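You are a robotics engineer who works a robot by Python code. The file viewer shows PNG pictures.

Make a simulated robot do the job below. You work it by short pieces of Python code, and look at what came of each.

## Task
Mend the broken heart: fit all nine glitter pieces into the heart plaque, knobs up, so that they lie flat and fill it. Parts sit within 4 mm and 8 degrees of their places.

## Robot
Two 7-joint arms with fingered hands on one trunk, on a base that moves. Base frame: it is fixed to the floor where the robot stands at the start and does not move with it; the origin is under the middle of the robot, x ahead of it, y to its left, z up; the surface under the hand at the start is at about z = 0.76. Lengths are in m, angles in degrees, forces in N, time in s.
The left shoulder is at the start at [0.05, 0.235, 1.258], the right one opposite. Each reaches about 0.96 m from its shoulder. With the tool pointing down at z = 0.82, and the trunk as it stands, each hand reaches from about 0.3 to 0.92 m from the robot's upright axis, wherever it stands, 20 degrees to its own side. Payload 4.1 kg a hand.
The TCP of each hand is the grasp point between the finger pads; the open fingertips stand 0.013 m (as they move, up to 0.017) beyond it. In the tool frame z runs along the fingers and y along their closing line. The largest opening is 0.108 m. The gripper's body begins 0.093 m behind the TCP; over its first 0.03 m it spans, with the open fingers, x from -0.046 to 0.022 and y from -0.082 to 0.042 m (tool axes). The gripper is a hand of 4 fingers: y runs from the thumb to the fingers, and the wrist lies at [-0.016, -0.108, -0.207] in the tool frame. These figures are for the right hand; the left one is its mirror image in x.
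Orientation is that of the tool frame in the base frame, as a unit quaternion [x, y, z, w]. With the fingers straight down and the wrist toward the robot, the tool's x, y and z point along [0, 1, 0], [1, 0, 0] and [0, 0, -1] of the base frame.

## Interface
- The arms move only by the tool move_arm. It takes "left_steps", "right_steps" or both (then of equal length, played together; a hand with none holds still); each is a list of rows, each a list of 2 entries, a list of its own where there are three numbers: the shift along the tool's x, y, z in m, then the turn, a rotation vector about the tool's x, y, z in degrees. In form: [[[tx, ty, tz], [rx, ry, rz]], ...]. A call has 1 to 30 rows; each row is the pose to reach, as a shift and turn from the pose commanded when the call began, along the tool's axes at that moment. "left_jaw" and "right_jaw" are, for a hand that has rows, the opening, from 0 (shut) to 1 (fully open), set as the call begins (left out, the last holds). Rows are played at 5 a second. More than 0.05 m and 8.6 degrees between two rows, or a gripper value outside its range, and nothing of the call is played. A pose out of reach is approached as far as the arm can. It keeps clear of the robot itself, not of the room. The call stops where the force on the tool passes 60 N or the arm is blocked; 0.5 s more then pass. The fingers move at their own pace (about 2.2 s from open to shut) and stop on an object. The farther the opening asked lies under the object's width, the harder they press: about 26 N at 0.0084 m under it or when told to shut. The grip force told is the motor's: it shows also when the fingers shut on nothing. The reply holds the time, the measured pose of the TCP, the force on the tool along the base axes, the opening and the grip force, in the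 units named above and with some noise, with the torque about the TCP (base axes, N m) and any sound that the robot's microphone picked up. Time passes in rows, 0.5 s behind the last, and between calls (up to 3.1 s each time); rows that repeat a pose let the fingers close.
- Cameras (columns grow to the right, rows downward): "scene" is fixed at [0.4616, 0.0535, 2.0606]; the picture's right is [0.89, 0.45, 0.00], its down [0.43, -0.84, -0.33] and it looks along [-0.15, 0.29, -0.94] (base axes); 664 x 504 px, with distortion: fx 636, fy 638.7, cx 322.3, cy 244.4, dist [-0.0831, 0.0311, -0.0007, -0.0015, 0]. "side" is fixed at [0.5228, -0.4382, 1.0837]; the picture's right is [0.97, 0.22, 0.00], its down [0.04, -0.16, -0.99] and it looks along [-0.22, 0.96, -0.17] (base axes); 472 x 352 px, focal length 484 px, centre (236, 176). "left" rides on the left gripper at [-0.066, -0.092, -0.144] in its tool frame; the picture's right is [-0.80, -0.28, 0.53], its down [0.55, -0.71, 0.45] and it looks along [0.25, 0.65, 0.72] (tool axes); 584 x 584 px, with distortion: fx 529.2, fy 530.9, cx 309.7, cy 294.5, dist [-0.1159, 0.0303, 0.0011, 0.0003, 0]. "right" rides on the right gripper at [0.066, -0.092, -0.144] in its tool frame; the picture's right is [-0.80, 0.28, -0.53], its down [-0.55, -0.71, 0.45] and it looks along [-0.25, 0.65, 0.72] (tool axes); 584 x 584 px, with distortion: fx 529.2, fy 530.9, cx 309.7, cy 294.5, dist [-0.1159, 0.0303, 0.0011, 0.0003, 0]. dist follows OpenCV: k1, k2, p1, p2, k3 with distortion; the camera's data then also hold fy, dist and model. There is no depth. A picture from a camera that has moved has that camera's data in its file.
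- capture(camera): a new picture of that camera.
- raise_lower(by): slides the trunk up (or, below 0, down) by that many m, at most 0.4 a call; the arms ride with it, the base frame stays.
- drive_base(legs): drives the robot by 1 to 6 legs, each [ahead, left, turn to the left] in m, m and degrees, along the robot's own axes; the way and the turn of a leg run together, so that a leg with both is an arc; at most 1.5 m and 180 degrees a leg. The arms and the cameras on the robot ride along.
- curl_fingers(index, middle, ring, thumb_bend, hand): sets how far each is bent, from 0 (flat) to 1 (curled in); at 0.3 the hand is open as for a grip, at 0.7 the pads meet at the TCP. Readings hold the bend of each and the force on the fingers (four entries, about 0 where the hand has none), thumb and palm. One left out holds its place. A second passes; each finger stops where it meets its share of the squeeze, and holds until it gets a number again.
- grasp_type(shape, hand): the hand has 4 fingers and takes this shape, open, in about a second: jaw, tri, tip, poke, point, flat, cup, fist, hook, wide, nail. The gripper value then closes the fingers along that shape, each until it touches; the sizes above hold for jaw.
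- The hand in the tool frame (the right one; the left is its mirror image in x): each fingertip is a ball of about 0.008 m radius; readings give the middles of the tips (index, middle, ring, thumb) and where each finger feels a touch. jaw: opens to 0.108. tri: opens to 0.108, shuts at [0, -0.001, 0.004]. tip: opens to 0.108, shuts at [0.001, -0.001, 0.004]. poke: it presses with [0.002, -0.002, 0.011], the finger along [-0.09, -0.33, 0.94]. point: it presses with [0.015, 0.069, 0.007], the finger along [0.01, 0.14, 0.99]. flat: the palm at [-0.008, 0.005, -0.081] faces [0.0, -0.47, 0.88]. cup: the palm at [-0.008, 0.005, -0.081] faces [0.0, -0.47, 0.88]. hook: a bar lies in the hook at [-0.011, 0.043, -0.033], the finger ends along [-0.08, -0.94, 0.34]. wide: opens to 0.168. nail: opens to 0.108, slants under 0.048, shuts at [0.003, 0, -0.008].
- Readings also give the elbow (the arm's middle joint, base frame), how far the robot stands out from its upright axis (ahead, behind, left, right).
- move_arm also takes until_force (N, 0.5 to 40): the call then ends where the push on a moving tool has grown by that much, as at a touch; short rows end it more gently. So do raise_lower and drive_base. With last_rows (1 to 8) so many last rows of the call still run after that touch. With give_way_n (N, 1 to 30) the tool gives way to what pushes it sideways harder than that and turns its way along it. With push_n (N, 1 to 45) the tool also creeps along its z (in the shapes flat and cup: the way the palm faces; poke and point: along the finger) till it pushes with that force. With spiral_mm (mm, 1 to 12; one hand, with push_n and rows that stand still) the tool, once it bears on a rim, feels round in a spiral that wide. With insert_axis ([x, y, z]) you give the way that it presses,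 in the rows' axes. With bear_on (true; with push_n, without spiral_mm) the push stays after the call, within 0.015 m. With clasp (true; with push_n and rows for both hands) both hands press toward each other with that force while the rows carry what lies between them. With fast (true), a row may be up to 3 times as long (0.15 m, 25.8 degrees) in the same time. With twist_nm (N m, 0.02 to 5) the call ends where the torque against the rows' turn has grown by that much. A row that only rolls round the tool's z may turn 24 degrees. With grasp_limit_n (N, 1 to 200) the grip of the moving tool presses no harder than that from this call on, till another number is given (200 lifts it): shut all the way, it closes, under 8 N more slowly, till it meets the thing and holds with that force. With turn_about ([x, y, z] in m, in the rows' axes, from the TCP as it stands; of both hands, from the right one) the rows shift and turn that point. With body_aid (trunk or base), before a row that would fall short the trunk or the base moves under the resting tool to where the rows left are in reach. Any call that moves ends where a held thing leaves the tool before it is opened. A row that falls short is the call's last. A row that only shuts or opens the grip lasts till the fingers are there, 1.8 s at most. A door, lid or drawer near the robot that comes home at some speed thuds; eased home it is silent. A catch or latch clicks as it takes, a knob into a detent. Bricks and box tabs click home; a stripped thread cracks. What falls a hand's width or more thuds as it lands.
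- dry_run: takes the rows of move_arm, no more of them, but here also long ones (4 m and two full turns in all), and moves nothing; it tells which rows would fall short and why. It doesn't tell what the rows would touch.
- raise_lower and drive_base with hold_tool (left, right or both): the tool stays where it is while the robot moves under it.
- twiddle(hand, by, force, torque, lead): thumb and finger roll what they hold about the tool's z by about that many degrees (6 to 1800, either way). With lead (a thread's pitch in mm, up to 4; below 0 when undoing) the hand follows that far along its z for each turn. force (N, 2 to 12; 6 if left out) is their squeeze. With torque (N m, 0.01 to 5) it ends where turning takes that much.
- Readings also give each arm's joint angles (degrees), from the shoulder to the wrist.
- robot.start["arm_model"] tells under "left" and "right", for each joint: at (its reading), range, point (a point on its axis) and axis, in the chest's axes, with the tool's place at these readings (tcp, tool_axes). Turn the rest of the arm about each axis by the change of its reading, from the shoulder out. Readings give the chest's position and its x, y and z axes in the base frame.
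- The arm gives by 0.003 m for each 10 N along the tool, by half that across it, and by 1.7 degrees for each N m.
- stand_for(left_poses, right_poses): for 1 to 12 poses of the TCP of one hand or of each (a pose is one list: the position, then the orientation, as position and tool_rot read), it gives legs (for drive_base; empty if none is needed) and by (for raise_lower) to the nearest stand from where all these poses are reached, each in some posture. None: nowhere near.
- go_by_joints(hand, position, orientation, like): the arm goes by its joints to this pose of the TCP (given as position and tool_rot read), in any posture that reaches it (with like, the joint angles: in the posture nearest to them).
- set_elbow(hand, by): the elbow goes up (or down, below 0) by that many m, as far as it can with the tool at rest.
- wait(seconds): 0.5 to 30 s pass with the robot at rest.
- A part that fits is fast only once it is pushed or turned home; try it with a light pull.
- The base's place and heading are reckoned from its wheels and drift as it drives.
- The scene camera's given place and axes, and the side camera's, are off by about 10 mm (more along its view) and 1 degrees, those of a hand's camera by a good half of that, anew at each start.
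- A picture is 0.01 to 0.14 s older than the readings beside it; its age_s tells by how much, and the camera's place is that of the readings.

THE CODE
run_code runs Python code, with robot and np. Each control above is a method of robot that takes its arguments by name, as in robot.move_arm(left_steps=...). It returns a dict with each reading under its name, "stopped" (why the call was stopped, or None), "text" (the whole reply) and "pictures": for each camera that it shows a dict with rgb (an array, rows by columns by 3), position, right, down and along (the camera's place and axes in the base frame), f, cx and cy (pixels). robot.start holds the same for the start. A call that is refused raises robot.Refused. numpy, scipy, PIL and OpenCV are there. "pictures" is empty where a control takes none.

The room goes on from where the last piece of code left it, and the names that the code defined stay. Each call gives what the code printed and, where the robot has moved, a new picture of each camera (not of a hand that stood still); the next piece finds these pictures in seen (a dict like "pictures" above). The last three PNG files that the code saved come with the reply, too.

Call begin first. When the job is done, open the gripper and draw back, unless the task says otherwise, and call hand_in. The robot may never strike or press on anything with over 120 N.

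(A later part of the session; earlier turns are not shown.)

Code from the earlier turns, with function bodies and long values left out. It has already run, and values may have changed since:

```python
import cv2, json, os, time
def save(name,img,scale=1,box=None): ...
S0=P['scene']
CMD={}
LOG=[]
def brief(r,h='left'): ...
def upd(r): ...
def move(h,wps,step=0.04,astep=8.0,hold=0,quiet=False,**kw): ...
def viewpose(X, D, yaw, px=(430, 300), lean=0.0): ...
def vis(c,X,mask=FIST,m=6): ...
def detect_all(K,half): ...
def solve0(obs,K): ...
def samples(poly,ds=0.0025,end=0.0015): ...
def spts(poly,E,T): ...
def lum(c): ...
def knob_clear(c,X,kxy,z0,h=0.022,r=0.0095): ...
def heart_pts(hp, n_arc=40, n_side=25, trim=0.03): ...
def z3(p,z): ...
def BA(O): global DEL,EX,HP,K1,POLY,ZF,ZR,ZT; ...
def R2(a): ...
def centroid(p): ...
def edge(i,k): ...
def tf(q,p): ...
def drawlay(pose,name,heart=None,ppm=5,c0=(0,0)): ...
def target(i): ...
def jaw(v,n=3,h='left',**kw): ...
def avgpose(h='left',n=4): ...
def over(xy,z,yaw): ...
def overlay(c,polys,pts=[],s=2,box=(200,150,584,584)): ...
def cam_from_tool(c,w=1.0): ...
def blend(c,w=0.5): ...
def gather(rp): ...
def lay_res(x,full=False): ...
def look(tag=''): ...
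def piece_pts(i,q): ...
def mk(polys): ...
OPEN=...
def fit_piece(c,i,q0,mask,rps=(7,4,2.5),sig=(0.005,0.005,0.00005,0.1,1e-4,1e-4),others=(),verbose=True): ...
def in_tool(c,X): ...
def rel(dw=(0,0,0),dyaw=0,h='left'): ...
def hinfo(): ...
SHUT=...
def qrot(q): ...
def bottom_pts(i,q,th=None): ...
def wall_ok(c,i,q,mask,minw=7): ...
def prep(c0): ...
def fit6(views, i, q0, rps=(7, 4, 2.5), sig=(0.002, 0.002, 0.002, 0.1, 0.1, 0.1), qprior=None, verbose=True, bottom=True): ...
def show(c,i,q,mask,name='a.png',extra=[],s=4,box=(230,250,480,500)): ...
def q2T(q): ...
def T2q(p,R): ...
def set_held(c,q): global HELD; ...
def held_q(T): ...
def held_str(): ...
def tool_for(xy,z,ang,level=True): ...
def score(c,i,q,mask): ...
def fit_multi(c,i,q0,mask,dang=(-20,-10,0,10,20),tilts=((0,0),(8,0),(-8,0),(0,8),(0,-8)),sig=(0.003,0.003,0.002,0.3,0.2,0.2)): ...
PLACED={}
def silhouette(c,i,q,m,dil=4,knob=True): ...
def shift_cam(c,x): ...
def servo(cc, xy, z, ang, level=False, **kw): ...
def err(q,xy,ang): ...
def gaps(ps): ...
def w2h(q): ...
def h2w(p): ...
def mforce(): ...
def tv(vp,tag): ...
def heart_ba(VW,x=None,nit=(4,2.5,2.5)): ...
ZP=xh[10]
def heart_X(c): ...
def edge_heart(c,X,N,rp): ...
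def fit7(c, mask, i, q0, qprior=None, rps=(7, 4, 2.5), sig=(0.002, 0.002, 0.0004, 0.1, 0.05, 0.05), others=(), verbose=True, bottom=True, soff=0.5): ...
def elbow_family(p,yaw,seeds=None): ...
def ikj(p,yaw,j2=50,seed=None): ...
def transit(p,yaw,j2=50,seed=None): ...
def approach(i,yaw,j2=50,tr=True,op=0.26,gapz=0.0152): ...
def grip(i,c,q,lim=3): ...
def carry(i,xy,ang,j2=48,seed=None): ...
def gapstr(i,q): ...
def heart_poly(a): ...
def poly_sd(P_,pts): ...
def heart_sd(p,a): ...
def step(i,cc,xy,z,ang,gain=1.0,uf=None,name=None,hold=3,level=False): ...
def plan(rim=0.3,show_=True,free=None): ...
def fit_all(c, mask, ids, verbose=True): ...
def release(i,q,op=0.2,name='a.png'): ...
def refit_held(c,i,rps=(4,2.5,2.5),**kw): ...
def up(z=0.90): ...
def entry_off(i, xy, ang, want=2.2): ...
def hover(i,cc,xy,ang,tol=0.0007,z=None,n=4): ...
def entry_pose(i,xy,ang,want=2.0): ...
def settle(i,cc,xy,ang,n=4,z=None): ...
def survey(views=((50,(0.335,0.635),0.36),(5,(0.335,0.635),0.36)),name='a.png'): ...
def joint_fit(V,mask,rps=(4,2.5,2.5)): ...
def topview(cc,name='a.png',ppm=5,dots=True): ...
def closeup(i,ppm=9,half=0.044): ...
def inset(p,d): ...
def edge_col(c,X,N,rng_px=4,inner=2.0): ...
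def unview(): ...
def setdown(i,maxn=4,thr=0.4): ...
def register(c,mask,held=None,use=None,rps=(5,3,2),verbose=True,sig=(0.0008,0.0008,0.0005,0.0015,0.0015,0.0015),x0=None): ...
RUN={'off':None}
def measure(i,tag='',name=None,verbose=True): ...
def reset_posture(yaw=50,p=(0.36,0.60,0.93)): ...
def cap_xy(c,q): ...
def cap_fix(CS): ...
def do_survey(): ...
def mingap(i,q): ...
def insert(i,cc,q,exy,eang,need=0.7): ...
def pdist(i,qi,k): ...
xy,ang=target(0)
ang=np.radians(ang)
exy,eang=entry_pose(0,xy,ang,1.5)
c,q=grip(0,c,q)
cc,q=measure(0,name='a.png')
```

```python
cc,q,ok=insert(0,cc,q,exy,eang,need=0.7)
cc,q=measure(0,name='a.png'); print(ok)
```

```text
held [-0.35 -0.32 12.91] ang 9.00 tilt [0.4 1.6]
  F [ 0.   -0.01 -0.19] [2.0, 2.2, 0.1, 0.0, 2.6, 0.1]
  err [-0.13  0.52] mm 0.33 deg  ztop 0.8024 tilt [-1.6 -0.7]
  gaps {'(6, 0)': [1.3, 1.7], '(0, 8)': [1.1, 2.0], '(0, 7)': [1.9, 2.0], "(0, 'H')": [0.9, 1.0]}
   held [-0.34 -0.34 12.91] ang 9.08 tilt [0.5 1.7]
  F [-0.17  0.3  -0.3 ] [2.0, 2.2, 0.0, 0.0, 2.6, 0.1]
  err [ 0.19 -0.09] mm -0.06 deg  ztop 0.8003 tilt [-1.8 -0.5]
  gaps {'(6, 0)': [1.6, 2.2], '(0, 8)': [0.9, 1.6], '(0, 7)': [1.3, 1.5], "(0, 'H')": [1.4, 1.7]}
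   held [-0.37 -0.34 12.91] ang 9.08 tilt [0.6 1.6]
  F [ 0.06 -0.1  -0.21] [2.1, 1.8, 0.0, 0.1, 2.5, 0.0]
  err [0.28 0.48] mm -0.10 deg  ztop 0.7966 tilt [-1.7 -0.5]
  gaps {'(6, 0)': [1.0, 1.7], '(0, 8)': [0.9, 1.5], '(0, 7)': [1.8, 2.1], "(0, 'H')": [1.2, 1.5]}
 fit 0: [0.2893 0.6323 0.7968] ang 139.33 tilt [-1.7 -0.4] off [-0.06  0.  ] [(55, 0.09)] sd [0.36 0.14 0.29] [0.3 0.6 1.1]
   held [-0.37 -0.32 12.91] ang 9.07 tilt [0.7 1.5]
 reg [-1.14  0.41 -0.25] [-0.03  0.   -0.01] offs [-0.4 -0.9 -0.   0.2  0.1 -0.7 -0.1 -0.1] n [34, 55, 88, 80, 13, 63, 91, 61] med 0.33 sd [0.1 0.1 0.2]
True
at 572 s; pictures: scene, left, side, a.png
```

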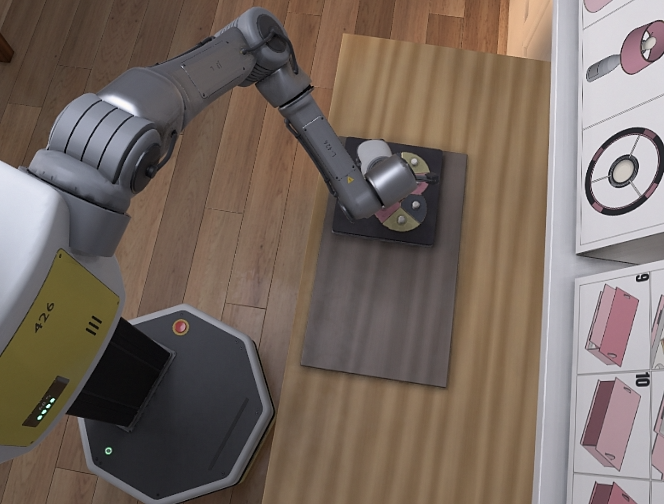

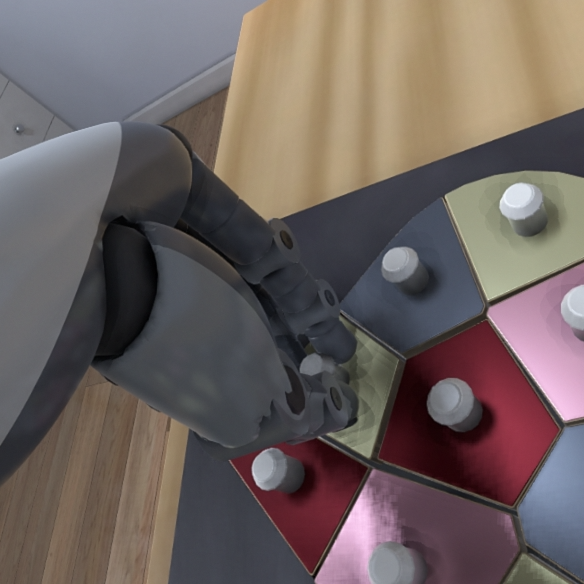

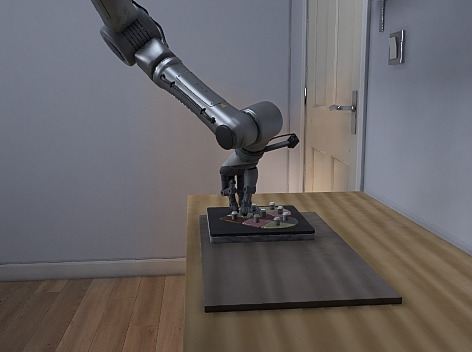

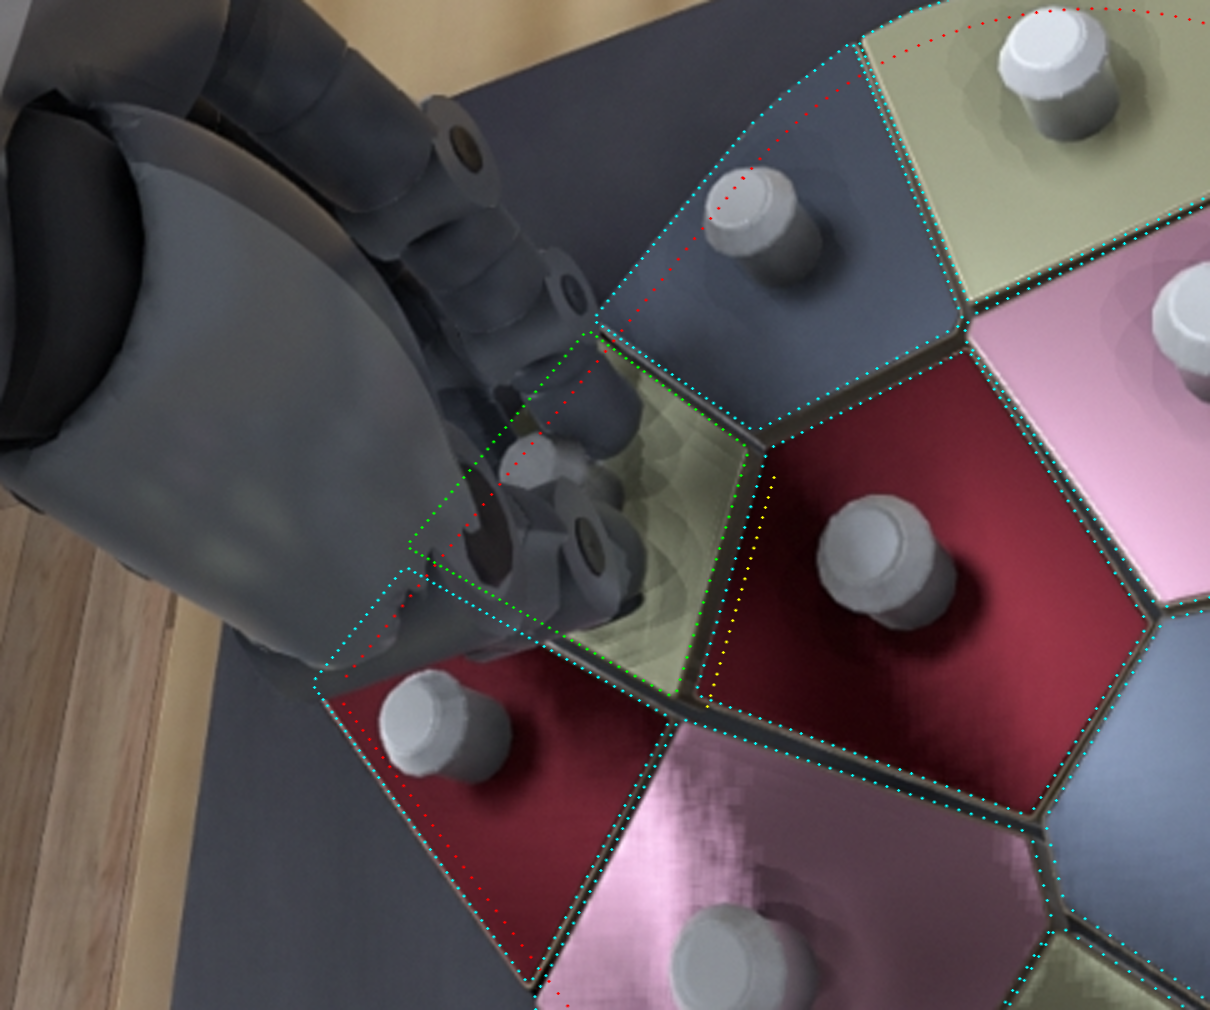

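```python
cc,q=step(0,cc,(xy+exy)/2,ZP+0.0006,(ang+eang)/2,gain=0.7)
cc,q=setdown(0); err(q,xy,ang); release(0,q,name=None); err(PLACED[0],xy,ang)
reset_posture(); V=survey(((50,(0.338,0.622),0.39),(10,(0.332,0.63),0.39)))
CS=joint_fit(V,OPEN); cap_fix(CS); topview(CS[1],dots=False);
```

```text
held [-0.41 -0.47 12.93] ang 7.35 tilt [1.4 2.2]
  F [0.09 0.31 0.87] [2.3, 1.7, 0.0, 0.0, 2.6, 0.0]
  err [ 0.24 -0.26] mm -1.71 deg  ztop 0.7958 tilt [-2.8 -0.1]
  gaps {'(6, 0)': [1.3, 2.8], '(0, 8)': [1.6, 1.7], '(0, 7)': [0.4, 2.0], "(0, 'H')": [0.8, 1.7]}
   held [-0.38 -0.45 12.92] ang 7.45 tilt [1.7 2.4]
  err [ 0.56 -0.32] mm -1.98 deg  ztop 0.7958 tilt [-3.1 -0. ]
  tips [[-10.1, 19.4, 5.7], [10.5, 18.7, 3.8], [0.6, -19.8, 2.5]] ff [0.0, 0.0, 0.0, 0.0, 0.0, 0.0] touch None open 0.0222 gf 0.0 F [-0.14, -0.02, 0.07]
 reg [-1.9   0.35 -0.27] [-0.05  0.02  0.  ] offs [-0.1 -1.  -0.4  0.  -0.4 -0.8 -0.3 -0.1] n [25, 46, 78, 120, 11, 62, 118, 75] med 0.36 sd [0.13 0.12 0.24]
 fit 0: [0.2881 0.6319 0.7954] ang 137.07 tilt [-0. -0.] off [-0.31  0.  ] [(79, 0.17)] sd [0.08 0.06 0.1 ] [0.2 0.  0. ]
 moved on release [ 0.37 -0.09] -1.13
  gaps {'(6, 0)': [0.9, 3.0], '(0, 8)': [1.0, 1.8], '(0, 7)': [-0.1, 2.4], "(0, 'H')": [0.8, 2.3]}
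  err [ 0.93 -0.41] mm -3.10 deg  ztop 0.7954 tilt [-0. -0.]
t=581.0 left p=[0.3607 0.6006 0.9295] yaw=49.8 tilt=0.5 F=[0.2, 0.1, 0.3] open=0.0286 gf=0.1 q=[-28, 62, -11, 115, 9, -61, 88] stop=None
med [(0, 2, 115, 0.13), (0, 4, 121, 0.13), (0, 3, 107, 0.09), (0, 6, 96, 0.15), (0, 1, 83, 0.07), (0, 5, 132, 0.1), (0, 8, 118, 0.09), (0, 7, 105, 0.47), (0, 0, 115, 0.09), (1, 2, 114, 0.18), (1, 4, 121, 0.12), (1, 3, 94, 0.17), (1, 6, 116, 0.15), (1, 1, 124, 0.07), (1, 5, 132, 0.09), (1, 8, 118, 0.13), (1, 7, 113, 0.33), (1, 0, 115, 0.09)] offs [-0.22  0.09  0.29  0.86 -0.2  -0.47 -0.04  0.17 -0.21]
2 change [ 0.58 -0.11] 0.13  from nominal [0.96 0.03] 0.12
4 change [ 0.53 -0.16] -0.01  from nominal [0.92 0.02] 0.29
3 change [0.33 0.31] -0.01  from nominal [0.67 0.44] -0.35
6 change [0.58 1.07] -0.1  from nominal [1.27 2.  ] -0.7
1 change [ 0.4 -0.3] 0.0  from nominal [ 1.21 -0.33] 0.92
5 change [ 0.25 -0.16] -0.02  from nominal [ 1.12 -1.39] 0.39
8 change [ 0.59 -0.03] 0.02  from nominal [ 1.79 -0.25] -1.64
7 change [ 0.25 -0.48] -0.45  from nominal [ 1.46 -1.15] -0.75
0 change [-0.11 -0.14] -0.05  from nominal [ 0.82 -0.55] -3.15
{'(4, 8)': [-0.2, 1.3], '(4, 3)': [1.1, 1.9], '(4, 2)': [0.9, 1.0], '(8, 2)': [-0.0, 0.4], '(2, 5)': [1.6, 1.7], '(8, 5)': [1.3, 3.2], '(2, 1)': [0.6, 1.7], '(5, 1)': [0.5, 1.0], '(3, 6)': [-0.5, 0.1], '(6, 8)': [3.2, 3.4], '(6, 0)': [2.3, 4.4], '(0, 8)': [1.7, 2.5], '(5, 7)': [0.4, 1.1], '(0, 7)': [0.3, 2.5], "(0, 'H')": [0.8, 2.2], "(1, 'H')": [-0.4, 0.4], "(2, 'H')": [-0.3, 0.1], "(3, 'H')": [-0.0, 0.6], "(4, 'H')": [-0.4, 0.2], "(5, 'H')": [-0.0, 0.1], "(6, 'H')": [-0.1, 1.0], "(7, 'H')": [0.1, 2.4]}
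2 caps 2 spread [0.1 0. ] from nominal [ 0.71 -0.07] 0.12
4 caps 2 spread [0. 0.] from nominal [0.62 0.02] 0.29
3 caps 1 spread [0. 0.] from nominal [0.67 0.14] -0.35
6 caps 2 spread [0.1 0. ] from nominal [0.72 0.9 ] -0.7
1 caps 1 spread [0. 0.] from nominal [ 1.11 -0.33] 0.92
5 caps 2 spread [0.2 0.1] from nominal [ 1.02 -1.44] 0.39
8 caps 2 spread [0. 0.] from nominal [ 1.39 -0.35] -1.64
7 caps 2 spread [0.1 0.1] from nominal [ 1.21 -0.9 ] -0.75
0 caps 2 spread [0.1 0. ] from nominal [ 0.87 -0.55] -3.15
{'(4, 8)': [-0.1, 1.4], '(4, 3)': [0.7, 1.5], '(4, 2)': [1.1, 1.1], '(8, 2)': [0.1, 0.6], '(2, 5)': [1.4, 1.6], '(8, 5)': [1.3, 3.1], '(2, 1)': [0.4, 1.5], '(5, 1)': [0.5, 1.0], '(3, 6)': [0.3, 1.0], '(6, 8)': [2.4, 2.7], '(6, 0)': [1.0, 3.1], '(0, 8)': [1.2, 2.1], '(5, 7)': [0.6, 1.3], '(0, 7)': [0.2, 2.3], "(0, 'H')": [0.8, 2.3], "(1, 'H')": [-0.3, 0.4], "(2, 'H')": [-0.0, 0.3], "(3, 'H')": [0.1, 0.9], "(4, 'H')": [-0.1, 0.4], "(5, 'H')": [-0.1, -0.0], "(6, 'H')": [0.5, 1.0], "(7, 'H')": [0.2, 2.1]}
at 585 s; pictures: scene, left, side, a.png
```

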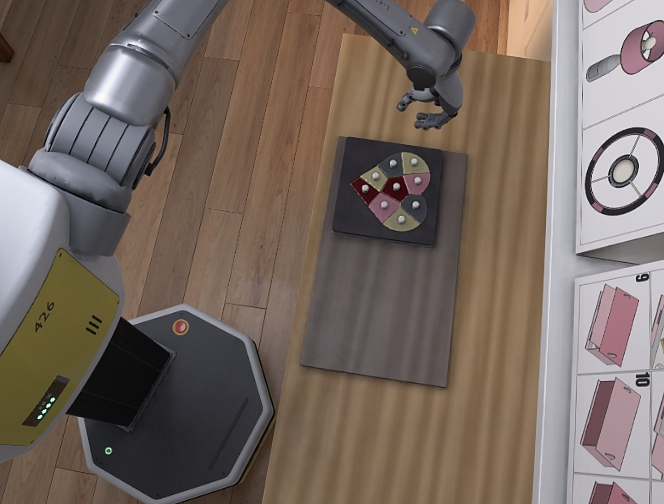

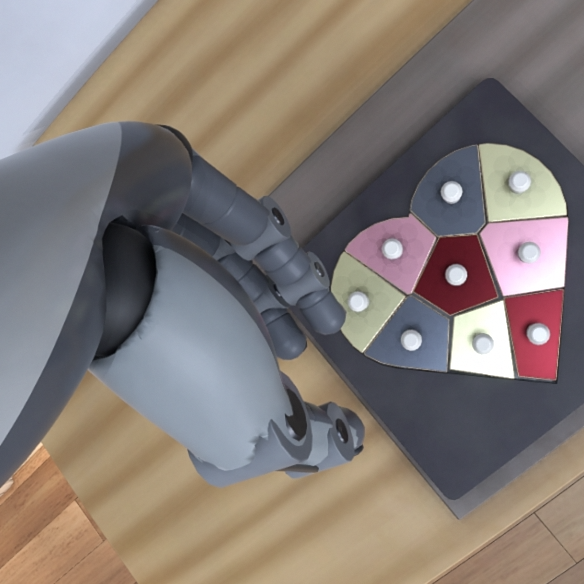

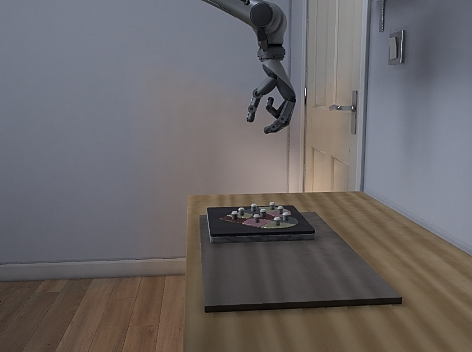

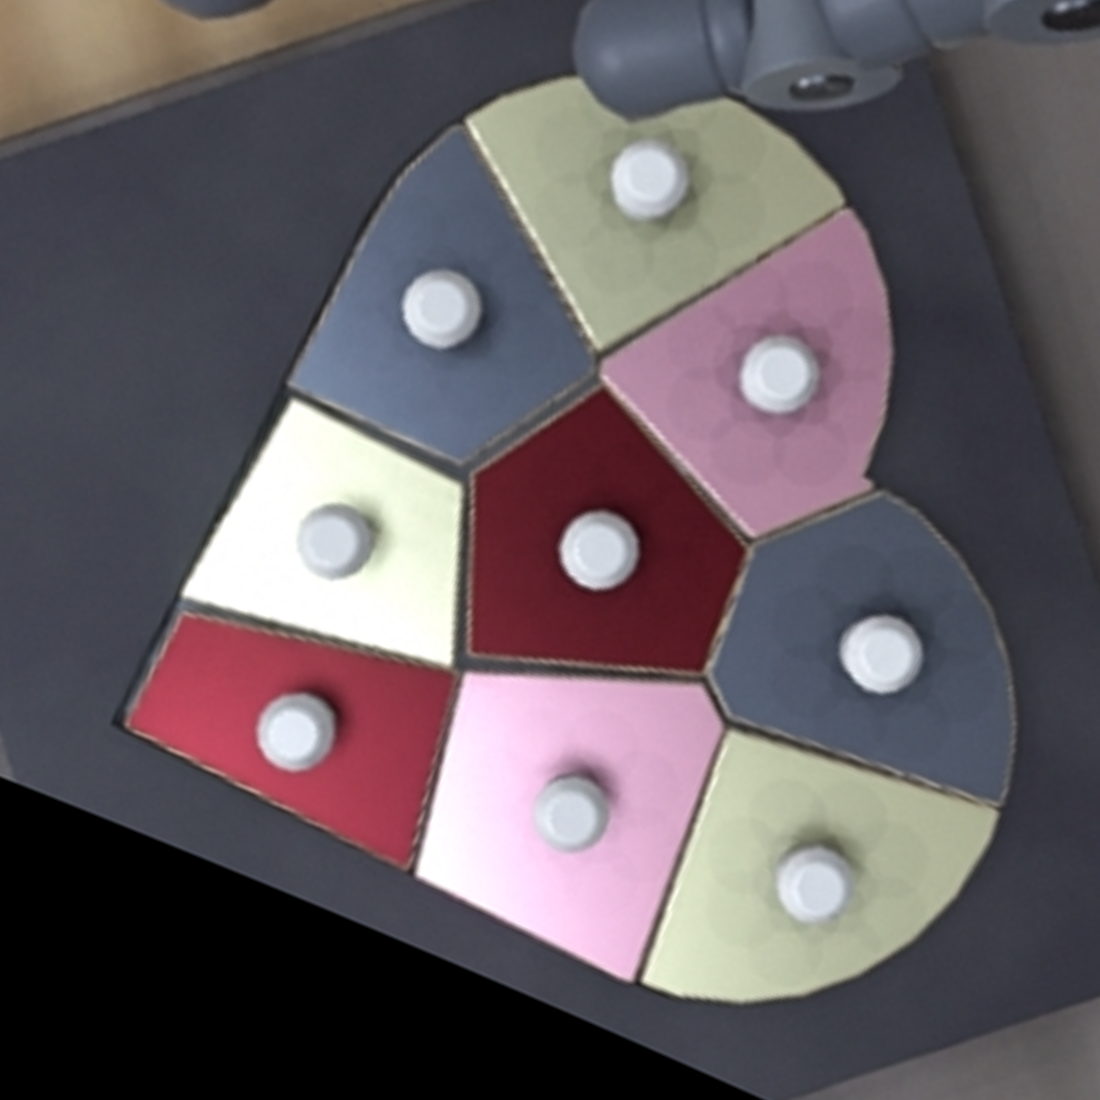

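```python
unview(); ims=[]; OB=[]
for yaw,seed_j2 in((20,60),(115,50)):
    vp=viewpose((0.335,0.625,0.795),0.34,yaw,px=(460,310),lean=1); print(vp[0].round(3))
    transit(np.r_[vp[0][:2],max(vp[0][2],0.90)],yaw,seed_j2); move('left',[vp],hold=3,quiet=True)
    c=look('oblique'); OB.append(c); ims.append(cv2.resize(c['rgb'][150:500,324:584],None,fx=2.8,fy=2.8,interpolation=cv2.INTER_CUBIC))
    up(0.93)
save('a.png',np.hstack(ims))
for c in OB:
    cc=register(c,OPEN)
    for i,q in sorted(PLACED.items()):
        if vis(cc,piece_pts(i,q)[0],OPEN).mean()<0.8: continue
        qq=fit7(cc,OPEN,i,q,rps=(2.5,2.5),sig=(0.0002,0.0002,0.003,0.01,0.1,0.1),others=[o for k,o in PLACED.items() if k!=i],bottom=False,verbose=False)
        print(i,'height off',round((qq[2]-ZP)*1000,1),'tilt',np.degrees(qq[4:]).round(1))
```

```text
[0.236 0.645 0.939]
t=588.6 left p=[0.236  0.6463 0.9382] yaw=19.8 tilt=0.3 F=[-0.4, 0.0, 0.2] open=0.0287 gf=0.1 q=[-54, 58, 10, 114, 30, -26, 40] stop=None
[0.324 0.524 0.939]
t=592.8 left p=[0.3233 0.5248 0.9409] yaw=115.0 tilt=0.3 F=[1.2, 0.0, 1.2] open=0.0287 gf=0.1 q=[-6, 67, -34, 126, 34, -110, 160] stop=None
 reg [ 0.58 -0.47  0.32] [-0.05 -0.01 -0.03] offs [ 0.   0.1  0.3  0.  -0.  -0.2  0.1 -0.1  0.2] n [116, 121, 92, 119, 103, 111, 117, 119, 115] med 0.26 sd [0.25 0.24 0.34]
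0 height off -0.4 tilt [ 0.6 -0.2]
1 height off -0.5 tilt [0.2 0.2]
2 height off 0.6 tilt [ 0.5 -1.1]
4 height off -0.4 tilt [-0.5 -1.4]
5 height off -0.4 tilt [1. 1.]
6 height off 1.0 tilt [ 1.  -2.3]
7 height off 0.2 tilt [0.3 0.2]
8 height off 0.4 tilt [-0.  -0.5]
 reg [ 0.01 -0.7  -0.41] [-0.04 -0.01 -0.02] offs [-0.1  0.1  0.3  0.1 -0.5 -0.5 -0.  -0.2  0.1] n [65, 116, 115, 115, 86, 132, 117, 106, 115] med 0.21 sd [0.25 0.24 0.35]
0 height off 0.1 tilt [-0.3 -0.7]
3 height off 0.0 tilt [-0.5 -0.1]
4 height off -0.4 tilt [-1.5 -0.1]
5 height off 0.1 tilt [-0.7 -0.9]
6 height off 0.6 tilt [-0.  1.]
7 height off -0.1 tilt [-1.  -0.3]
8 height off 0.0 tilt [-0.6  0.4]
at 594 s; pictures: scene, left, side, a.png
```

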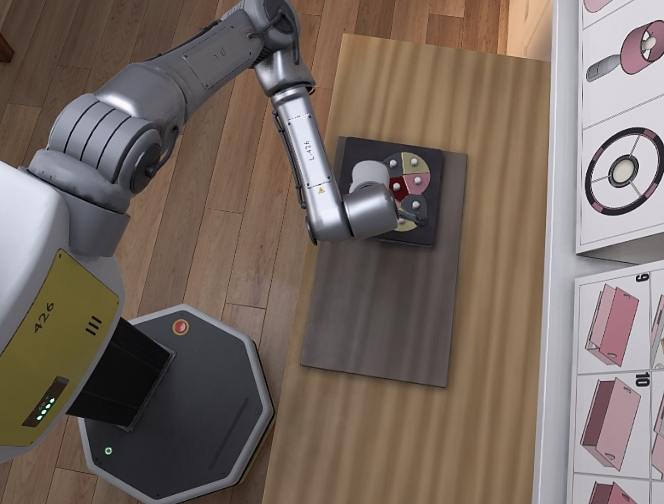

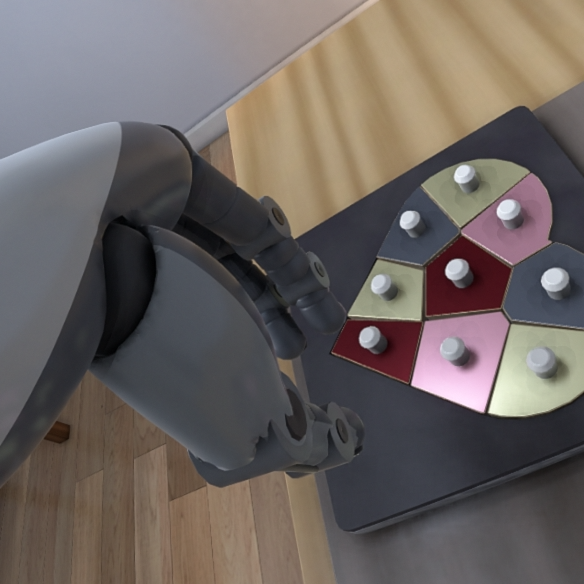

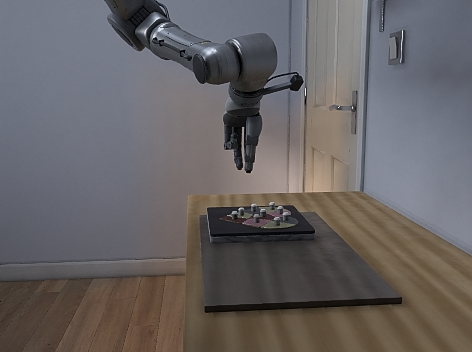

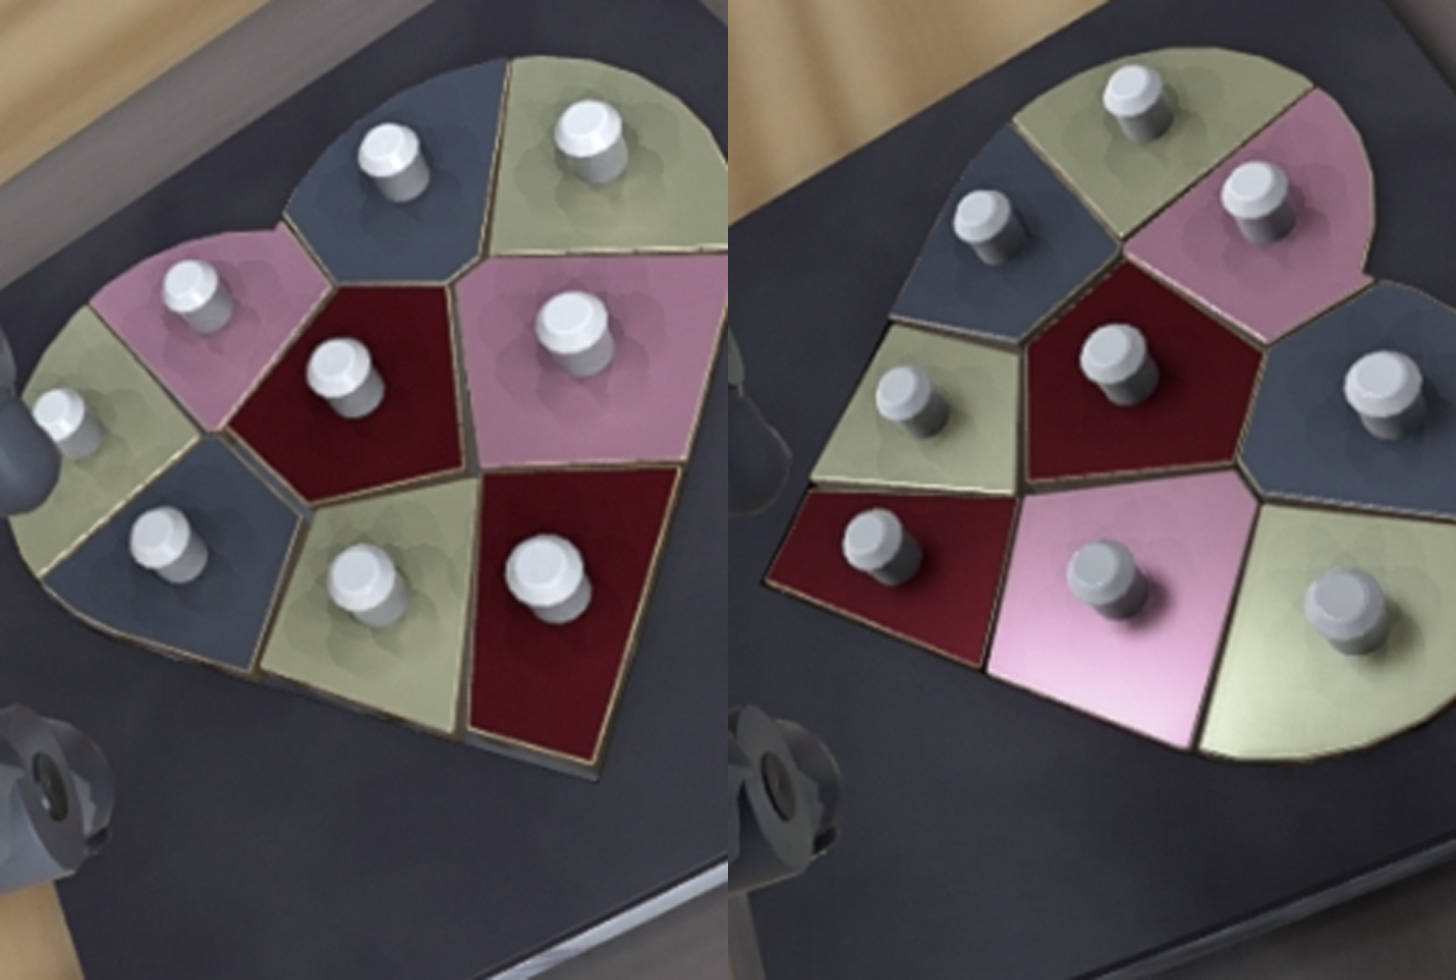

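```python
transit(np.array([0.47,0.36,1.02]),10,60)
r=upd(robot.grasp_type(shape='jaw',hand='left')); r=jaw(1.0,4,grasp_limit_n=200); brief(r)
r=upd(robot.wait(seconds=2))
c=robot.capture(camera='scene')['pictures']['scene']; d=robot.capture(camera='side')['pictures']['side']
a=cv2.resize(np.hstack([S0['rgb'][120:400,280:490],c['rgb'][120:400,280:490]]),None,fx=3,fy=3,interpolation=cv2.INTER_CUBIC); save('a.png',a)
save('b.png',d['rgb'],6,(190,190,340,260))
print(max(np.linalg.norm(l['left_force']) for l in LOG), [l['stopped'] for l in LOG if l['stopped']])
```

```text
t=596.7 left p=[0.4697 0.3578 1.0204] yaw=10.1 tilt=0.0 F=[-0.6, 0.2, 0.1] open=0.0287 gf=0.1 q=[-4, 53, -23, 135, 15, -79, 58] stop=None
t=599.1 left p=[0.4692 0.3612 1.021 ] yaw=10.0 tilt=0.1 F=[-0.6, 0.1, 0.6] open=0.1046 gf=0.0 q=[-4, 53, -23, 135, 15, -78, 58] stop=None
4.775981574503821 ["stopped in row 10 (left hand): the force on the tool changed by as much as was asked; the commanded pose now lies on the row's line, as far along as the tool got", "stopped in row 7 (left hand): the force on the tool changed by as much as was asked; the commanded pose now lies on the row's line, as far along as the tool got", 'stopped in row 5 (left hand): the held thing left the tool; the commanded pose is now the measured one']
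at 601 s; pictures: scene, left, side, a.png, b.png
```

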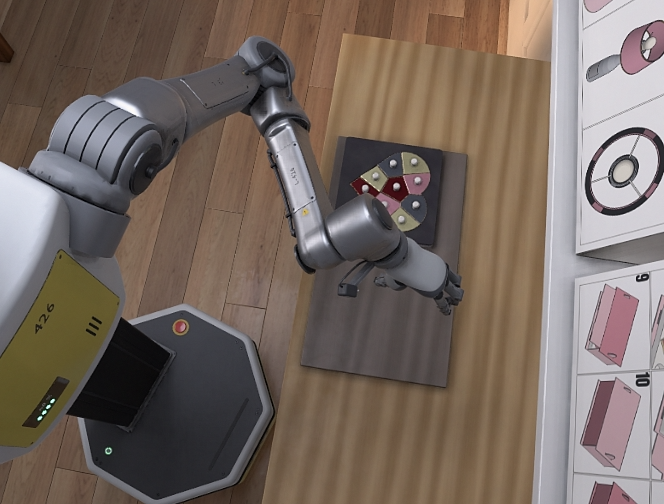

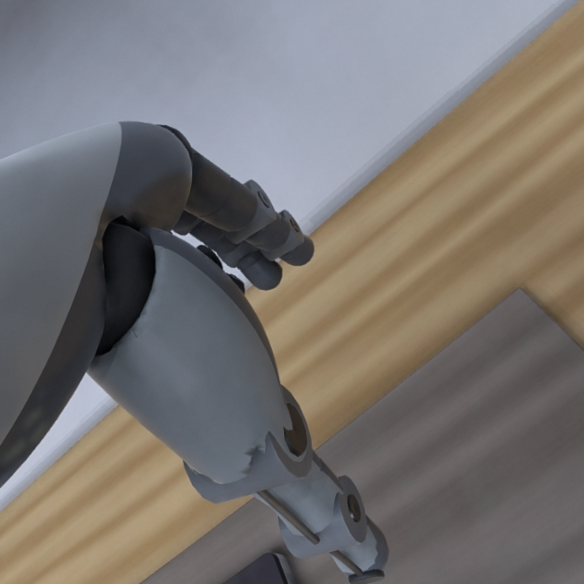

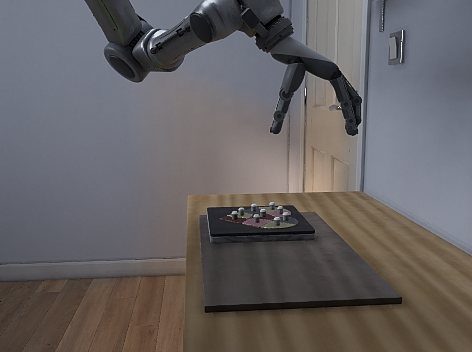

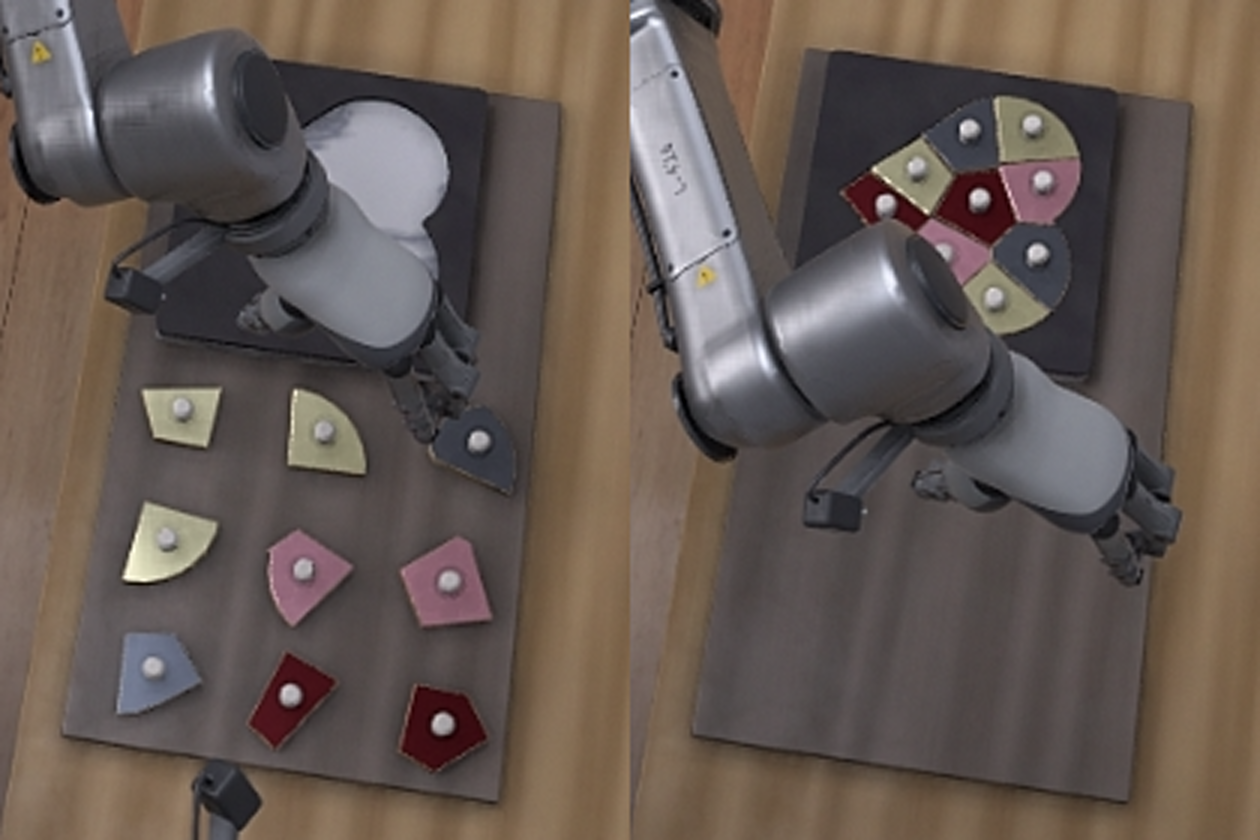

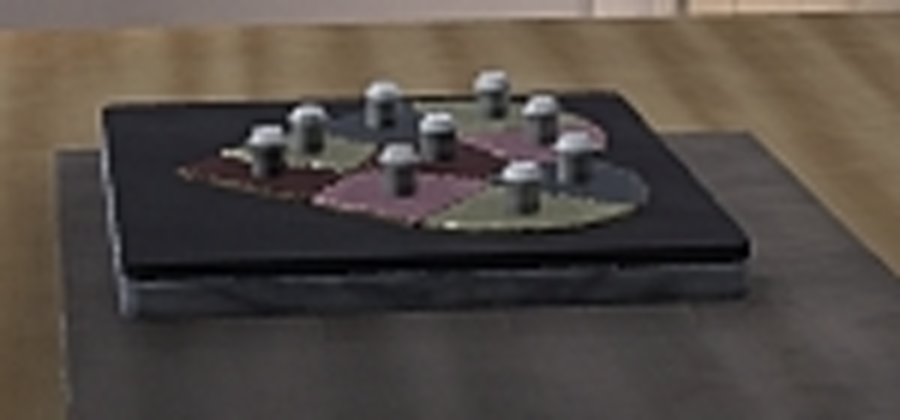

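```python
from PIL import Image
r = robot.wait(seconds=1)
print(r["text"][:1500])
for c in ["scene","side"]:
    p = robot.capture(camera=c)["pictures"][c]
    im = Image.fromarray(np.asarray(p["rgb"]).astype(np.uint8))
    im = im.resize((im.width*2, im.height*2), Image.LANCZOS)
    im.save(f"final_{c}.png")
```

```text
t: 602.1
left_position: [0.4693, 0.3613, 1.021]
left_tool_rot: [0.643, 0.766, 0.0, -0.001]
left_force: [-0.4, -0.2, -0.2]
left_mean force: [0.08, -0.15, 0.1]
left_ft_torque: [-0.03, 0.02, 0.0]
left_opening: 0.1046
left_gripper_force: 0.0
left_shape: jaw
left_bend: [0.3, 0.3, 0.3, 0.31]
left_finger forces: [0.0, 0.1, 0.0, 0.1, 0.1, 0.0]
left_fingertips: [[-0.0093, 0.0623, 0.0034], [0.0097, 0.0617, 0.0038], [0.0271, 0.0626, -0.0005], [0.0067, -0.0604, 0.0015]]
left_joint angles: [-3.5, 53.2, -23.3, 134.6, 15.0, -78.4, 57.6]
left_elbow: [0.0764, 0.5386, 1.1659]
right_position: [0.4803, -0.1995, 1.221]
right_tool_rot: [0.707, 0.707, 0.001, 0.0]
right_force: [-0.1, 0.6, 1.0]
right_mean force: [0.03, -0.05, -0.22]
right_ft_torque: [0.02, 0.05, 0.03]
right_opening: 0.1076
right_gripper_force: 0.1
right_shape: jaw
right_bend: [0.3, 0.3, 0.3, 0.3]
right_finger forces: [0.0, 0.0, 0.0, 0.0, 0.1, 0.0]
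right_fingertips: [[0.0097, 0.0615, 0.0036], [-0.0102, 0.0616, 0.0039], [-0.0287, 0.0621, -0.0001], [-0.0065, -0.061, 0.0014]]
right_joint angles: [74.0, 74.7, -61.6, 135.6, -118.0, 81.9, -100.0]
right_elbow: [0.315, -0.5423, 1.4623]
trunk travel left (down, up): [-0.912, 0.028]
robot x, y, heading: [0.001, 0.0005, -0.1]
stands out: [0.562, 0.289, 0.623, 0.611]
chest position: [0.0037, 0.0003, 1.4047]
chest axes: [[1.0, 0.0, -0.0027], [0.0, 1.0, -0.0003], [0.0027, 0.0003, 1.0]]
at 602 s; pictures: scene, side, final_scene.png, final_side.png
```

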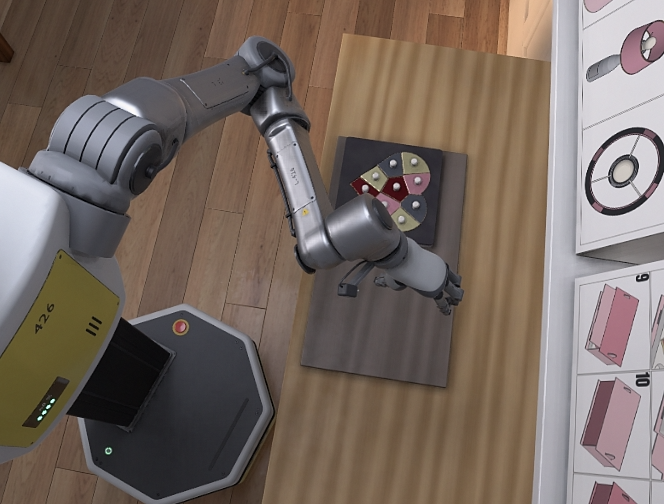

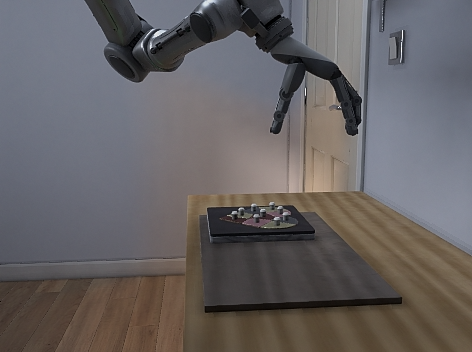

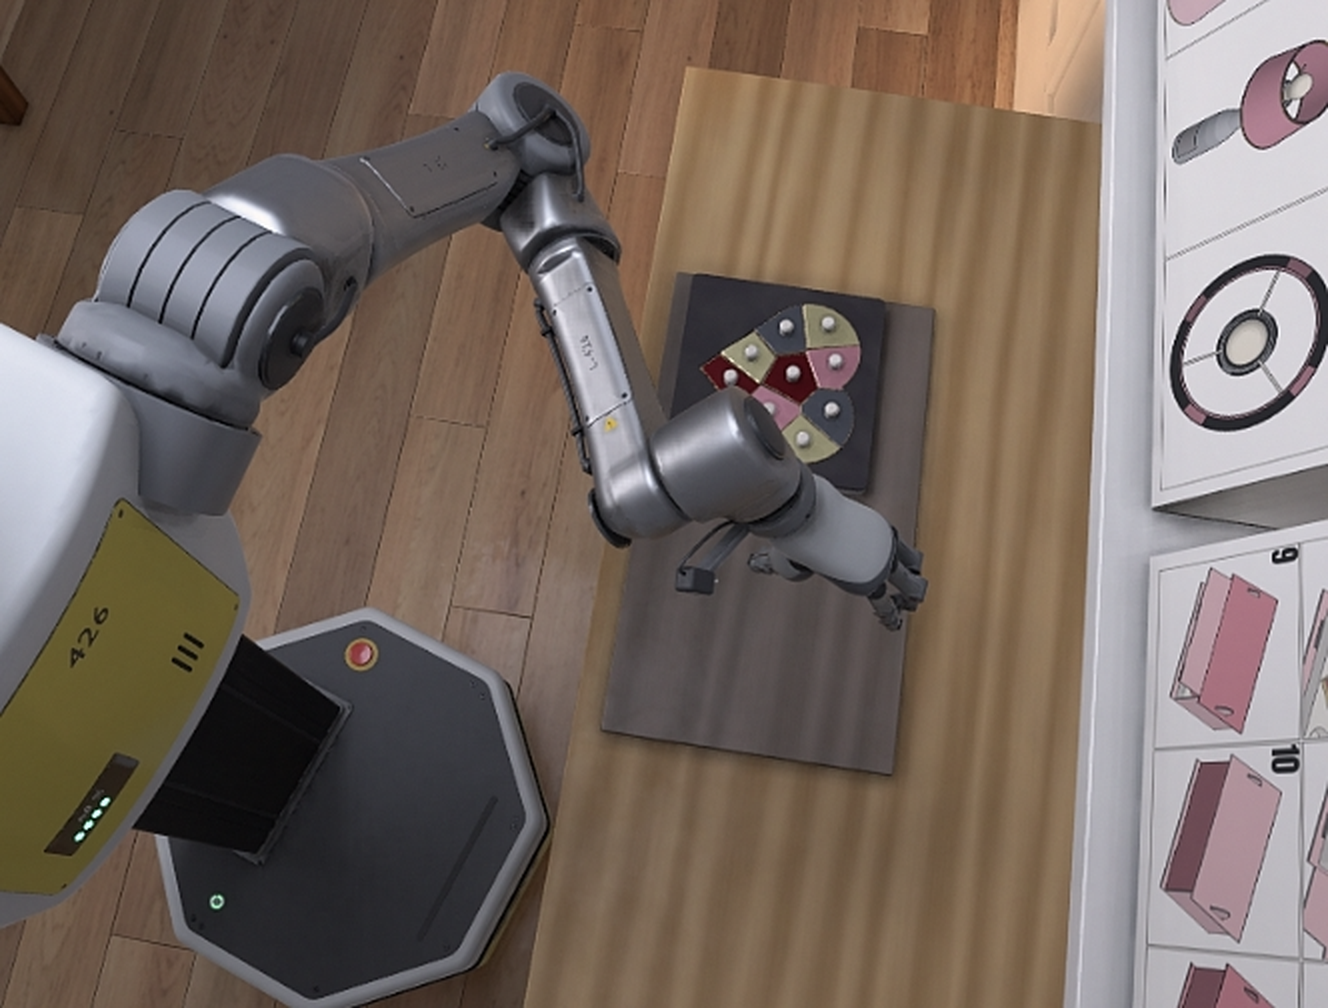

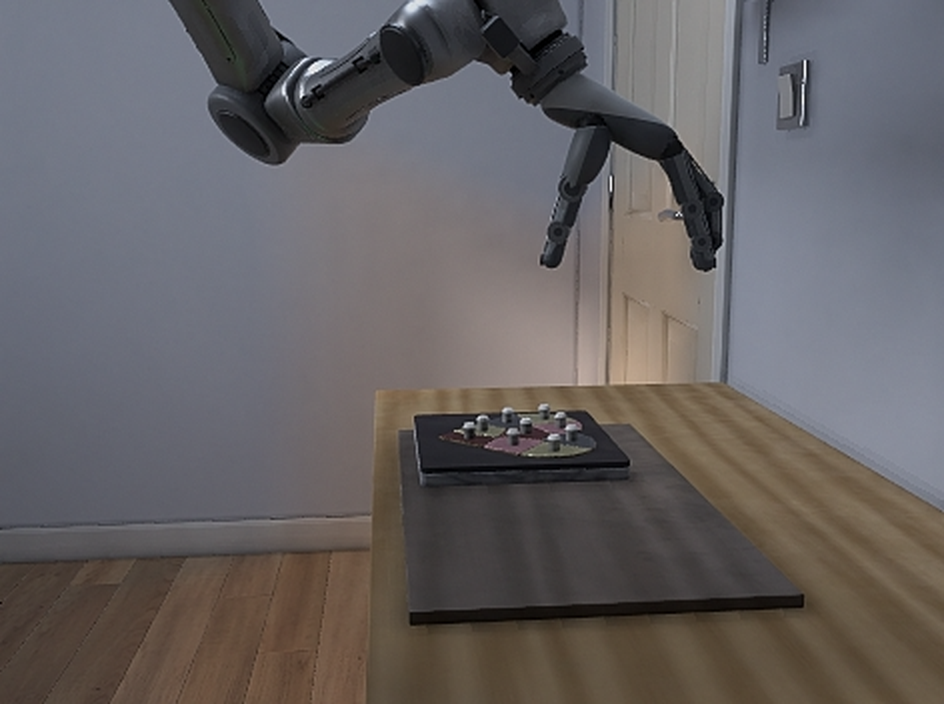

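Request:
hand_in()

```text
Handed in.
```

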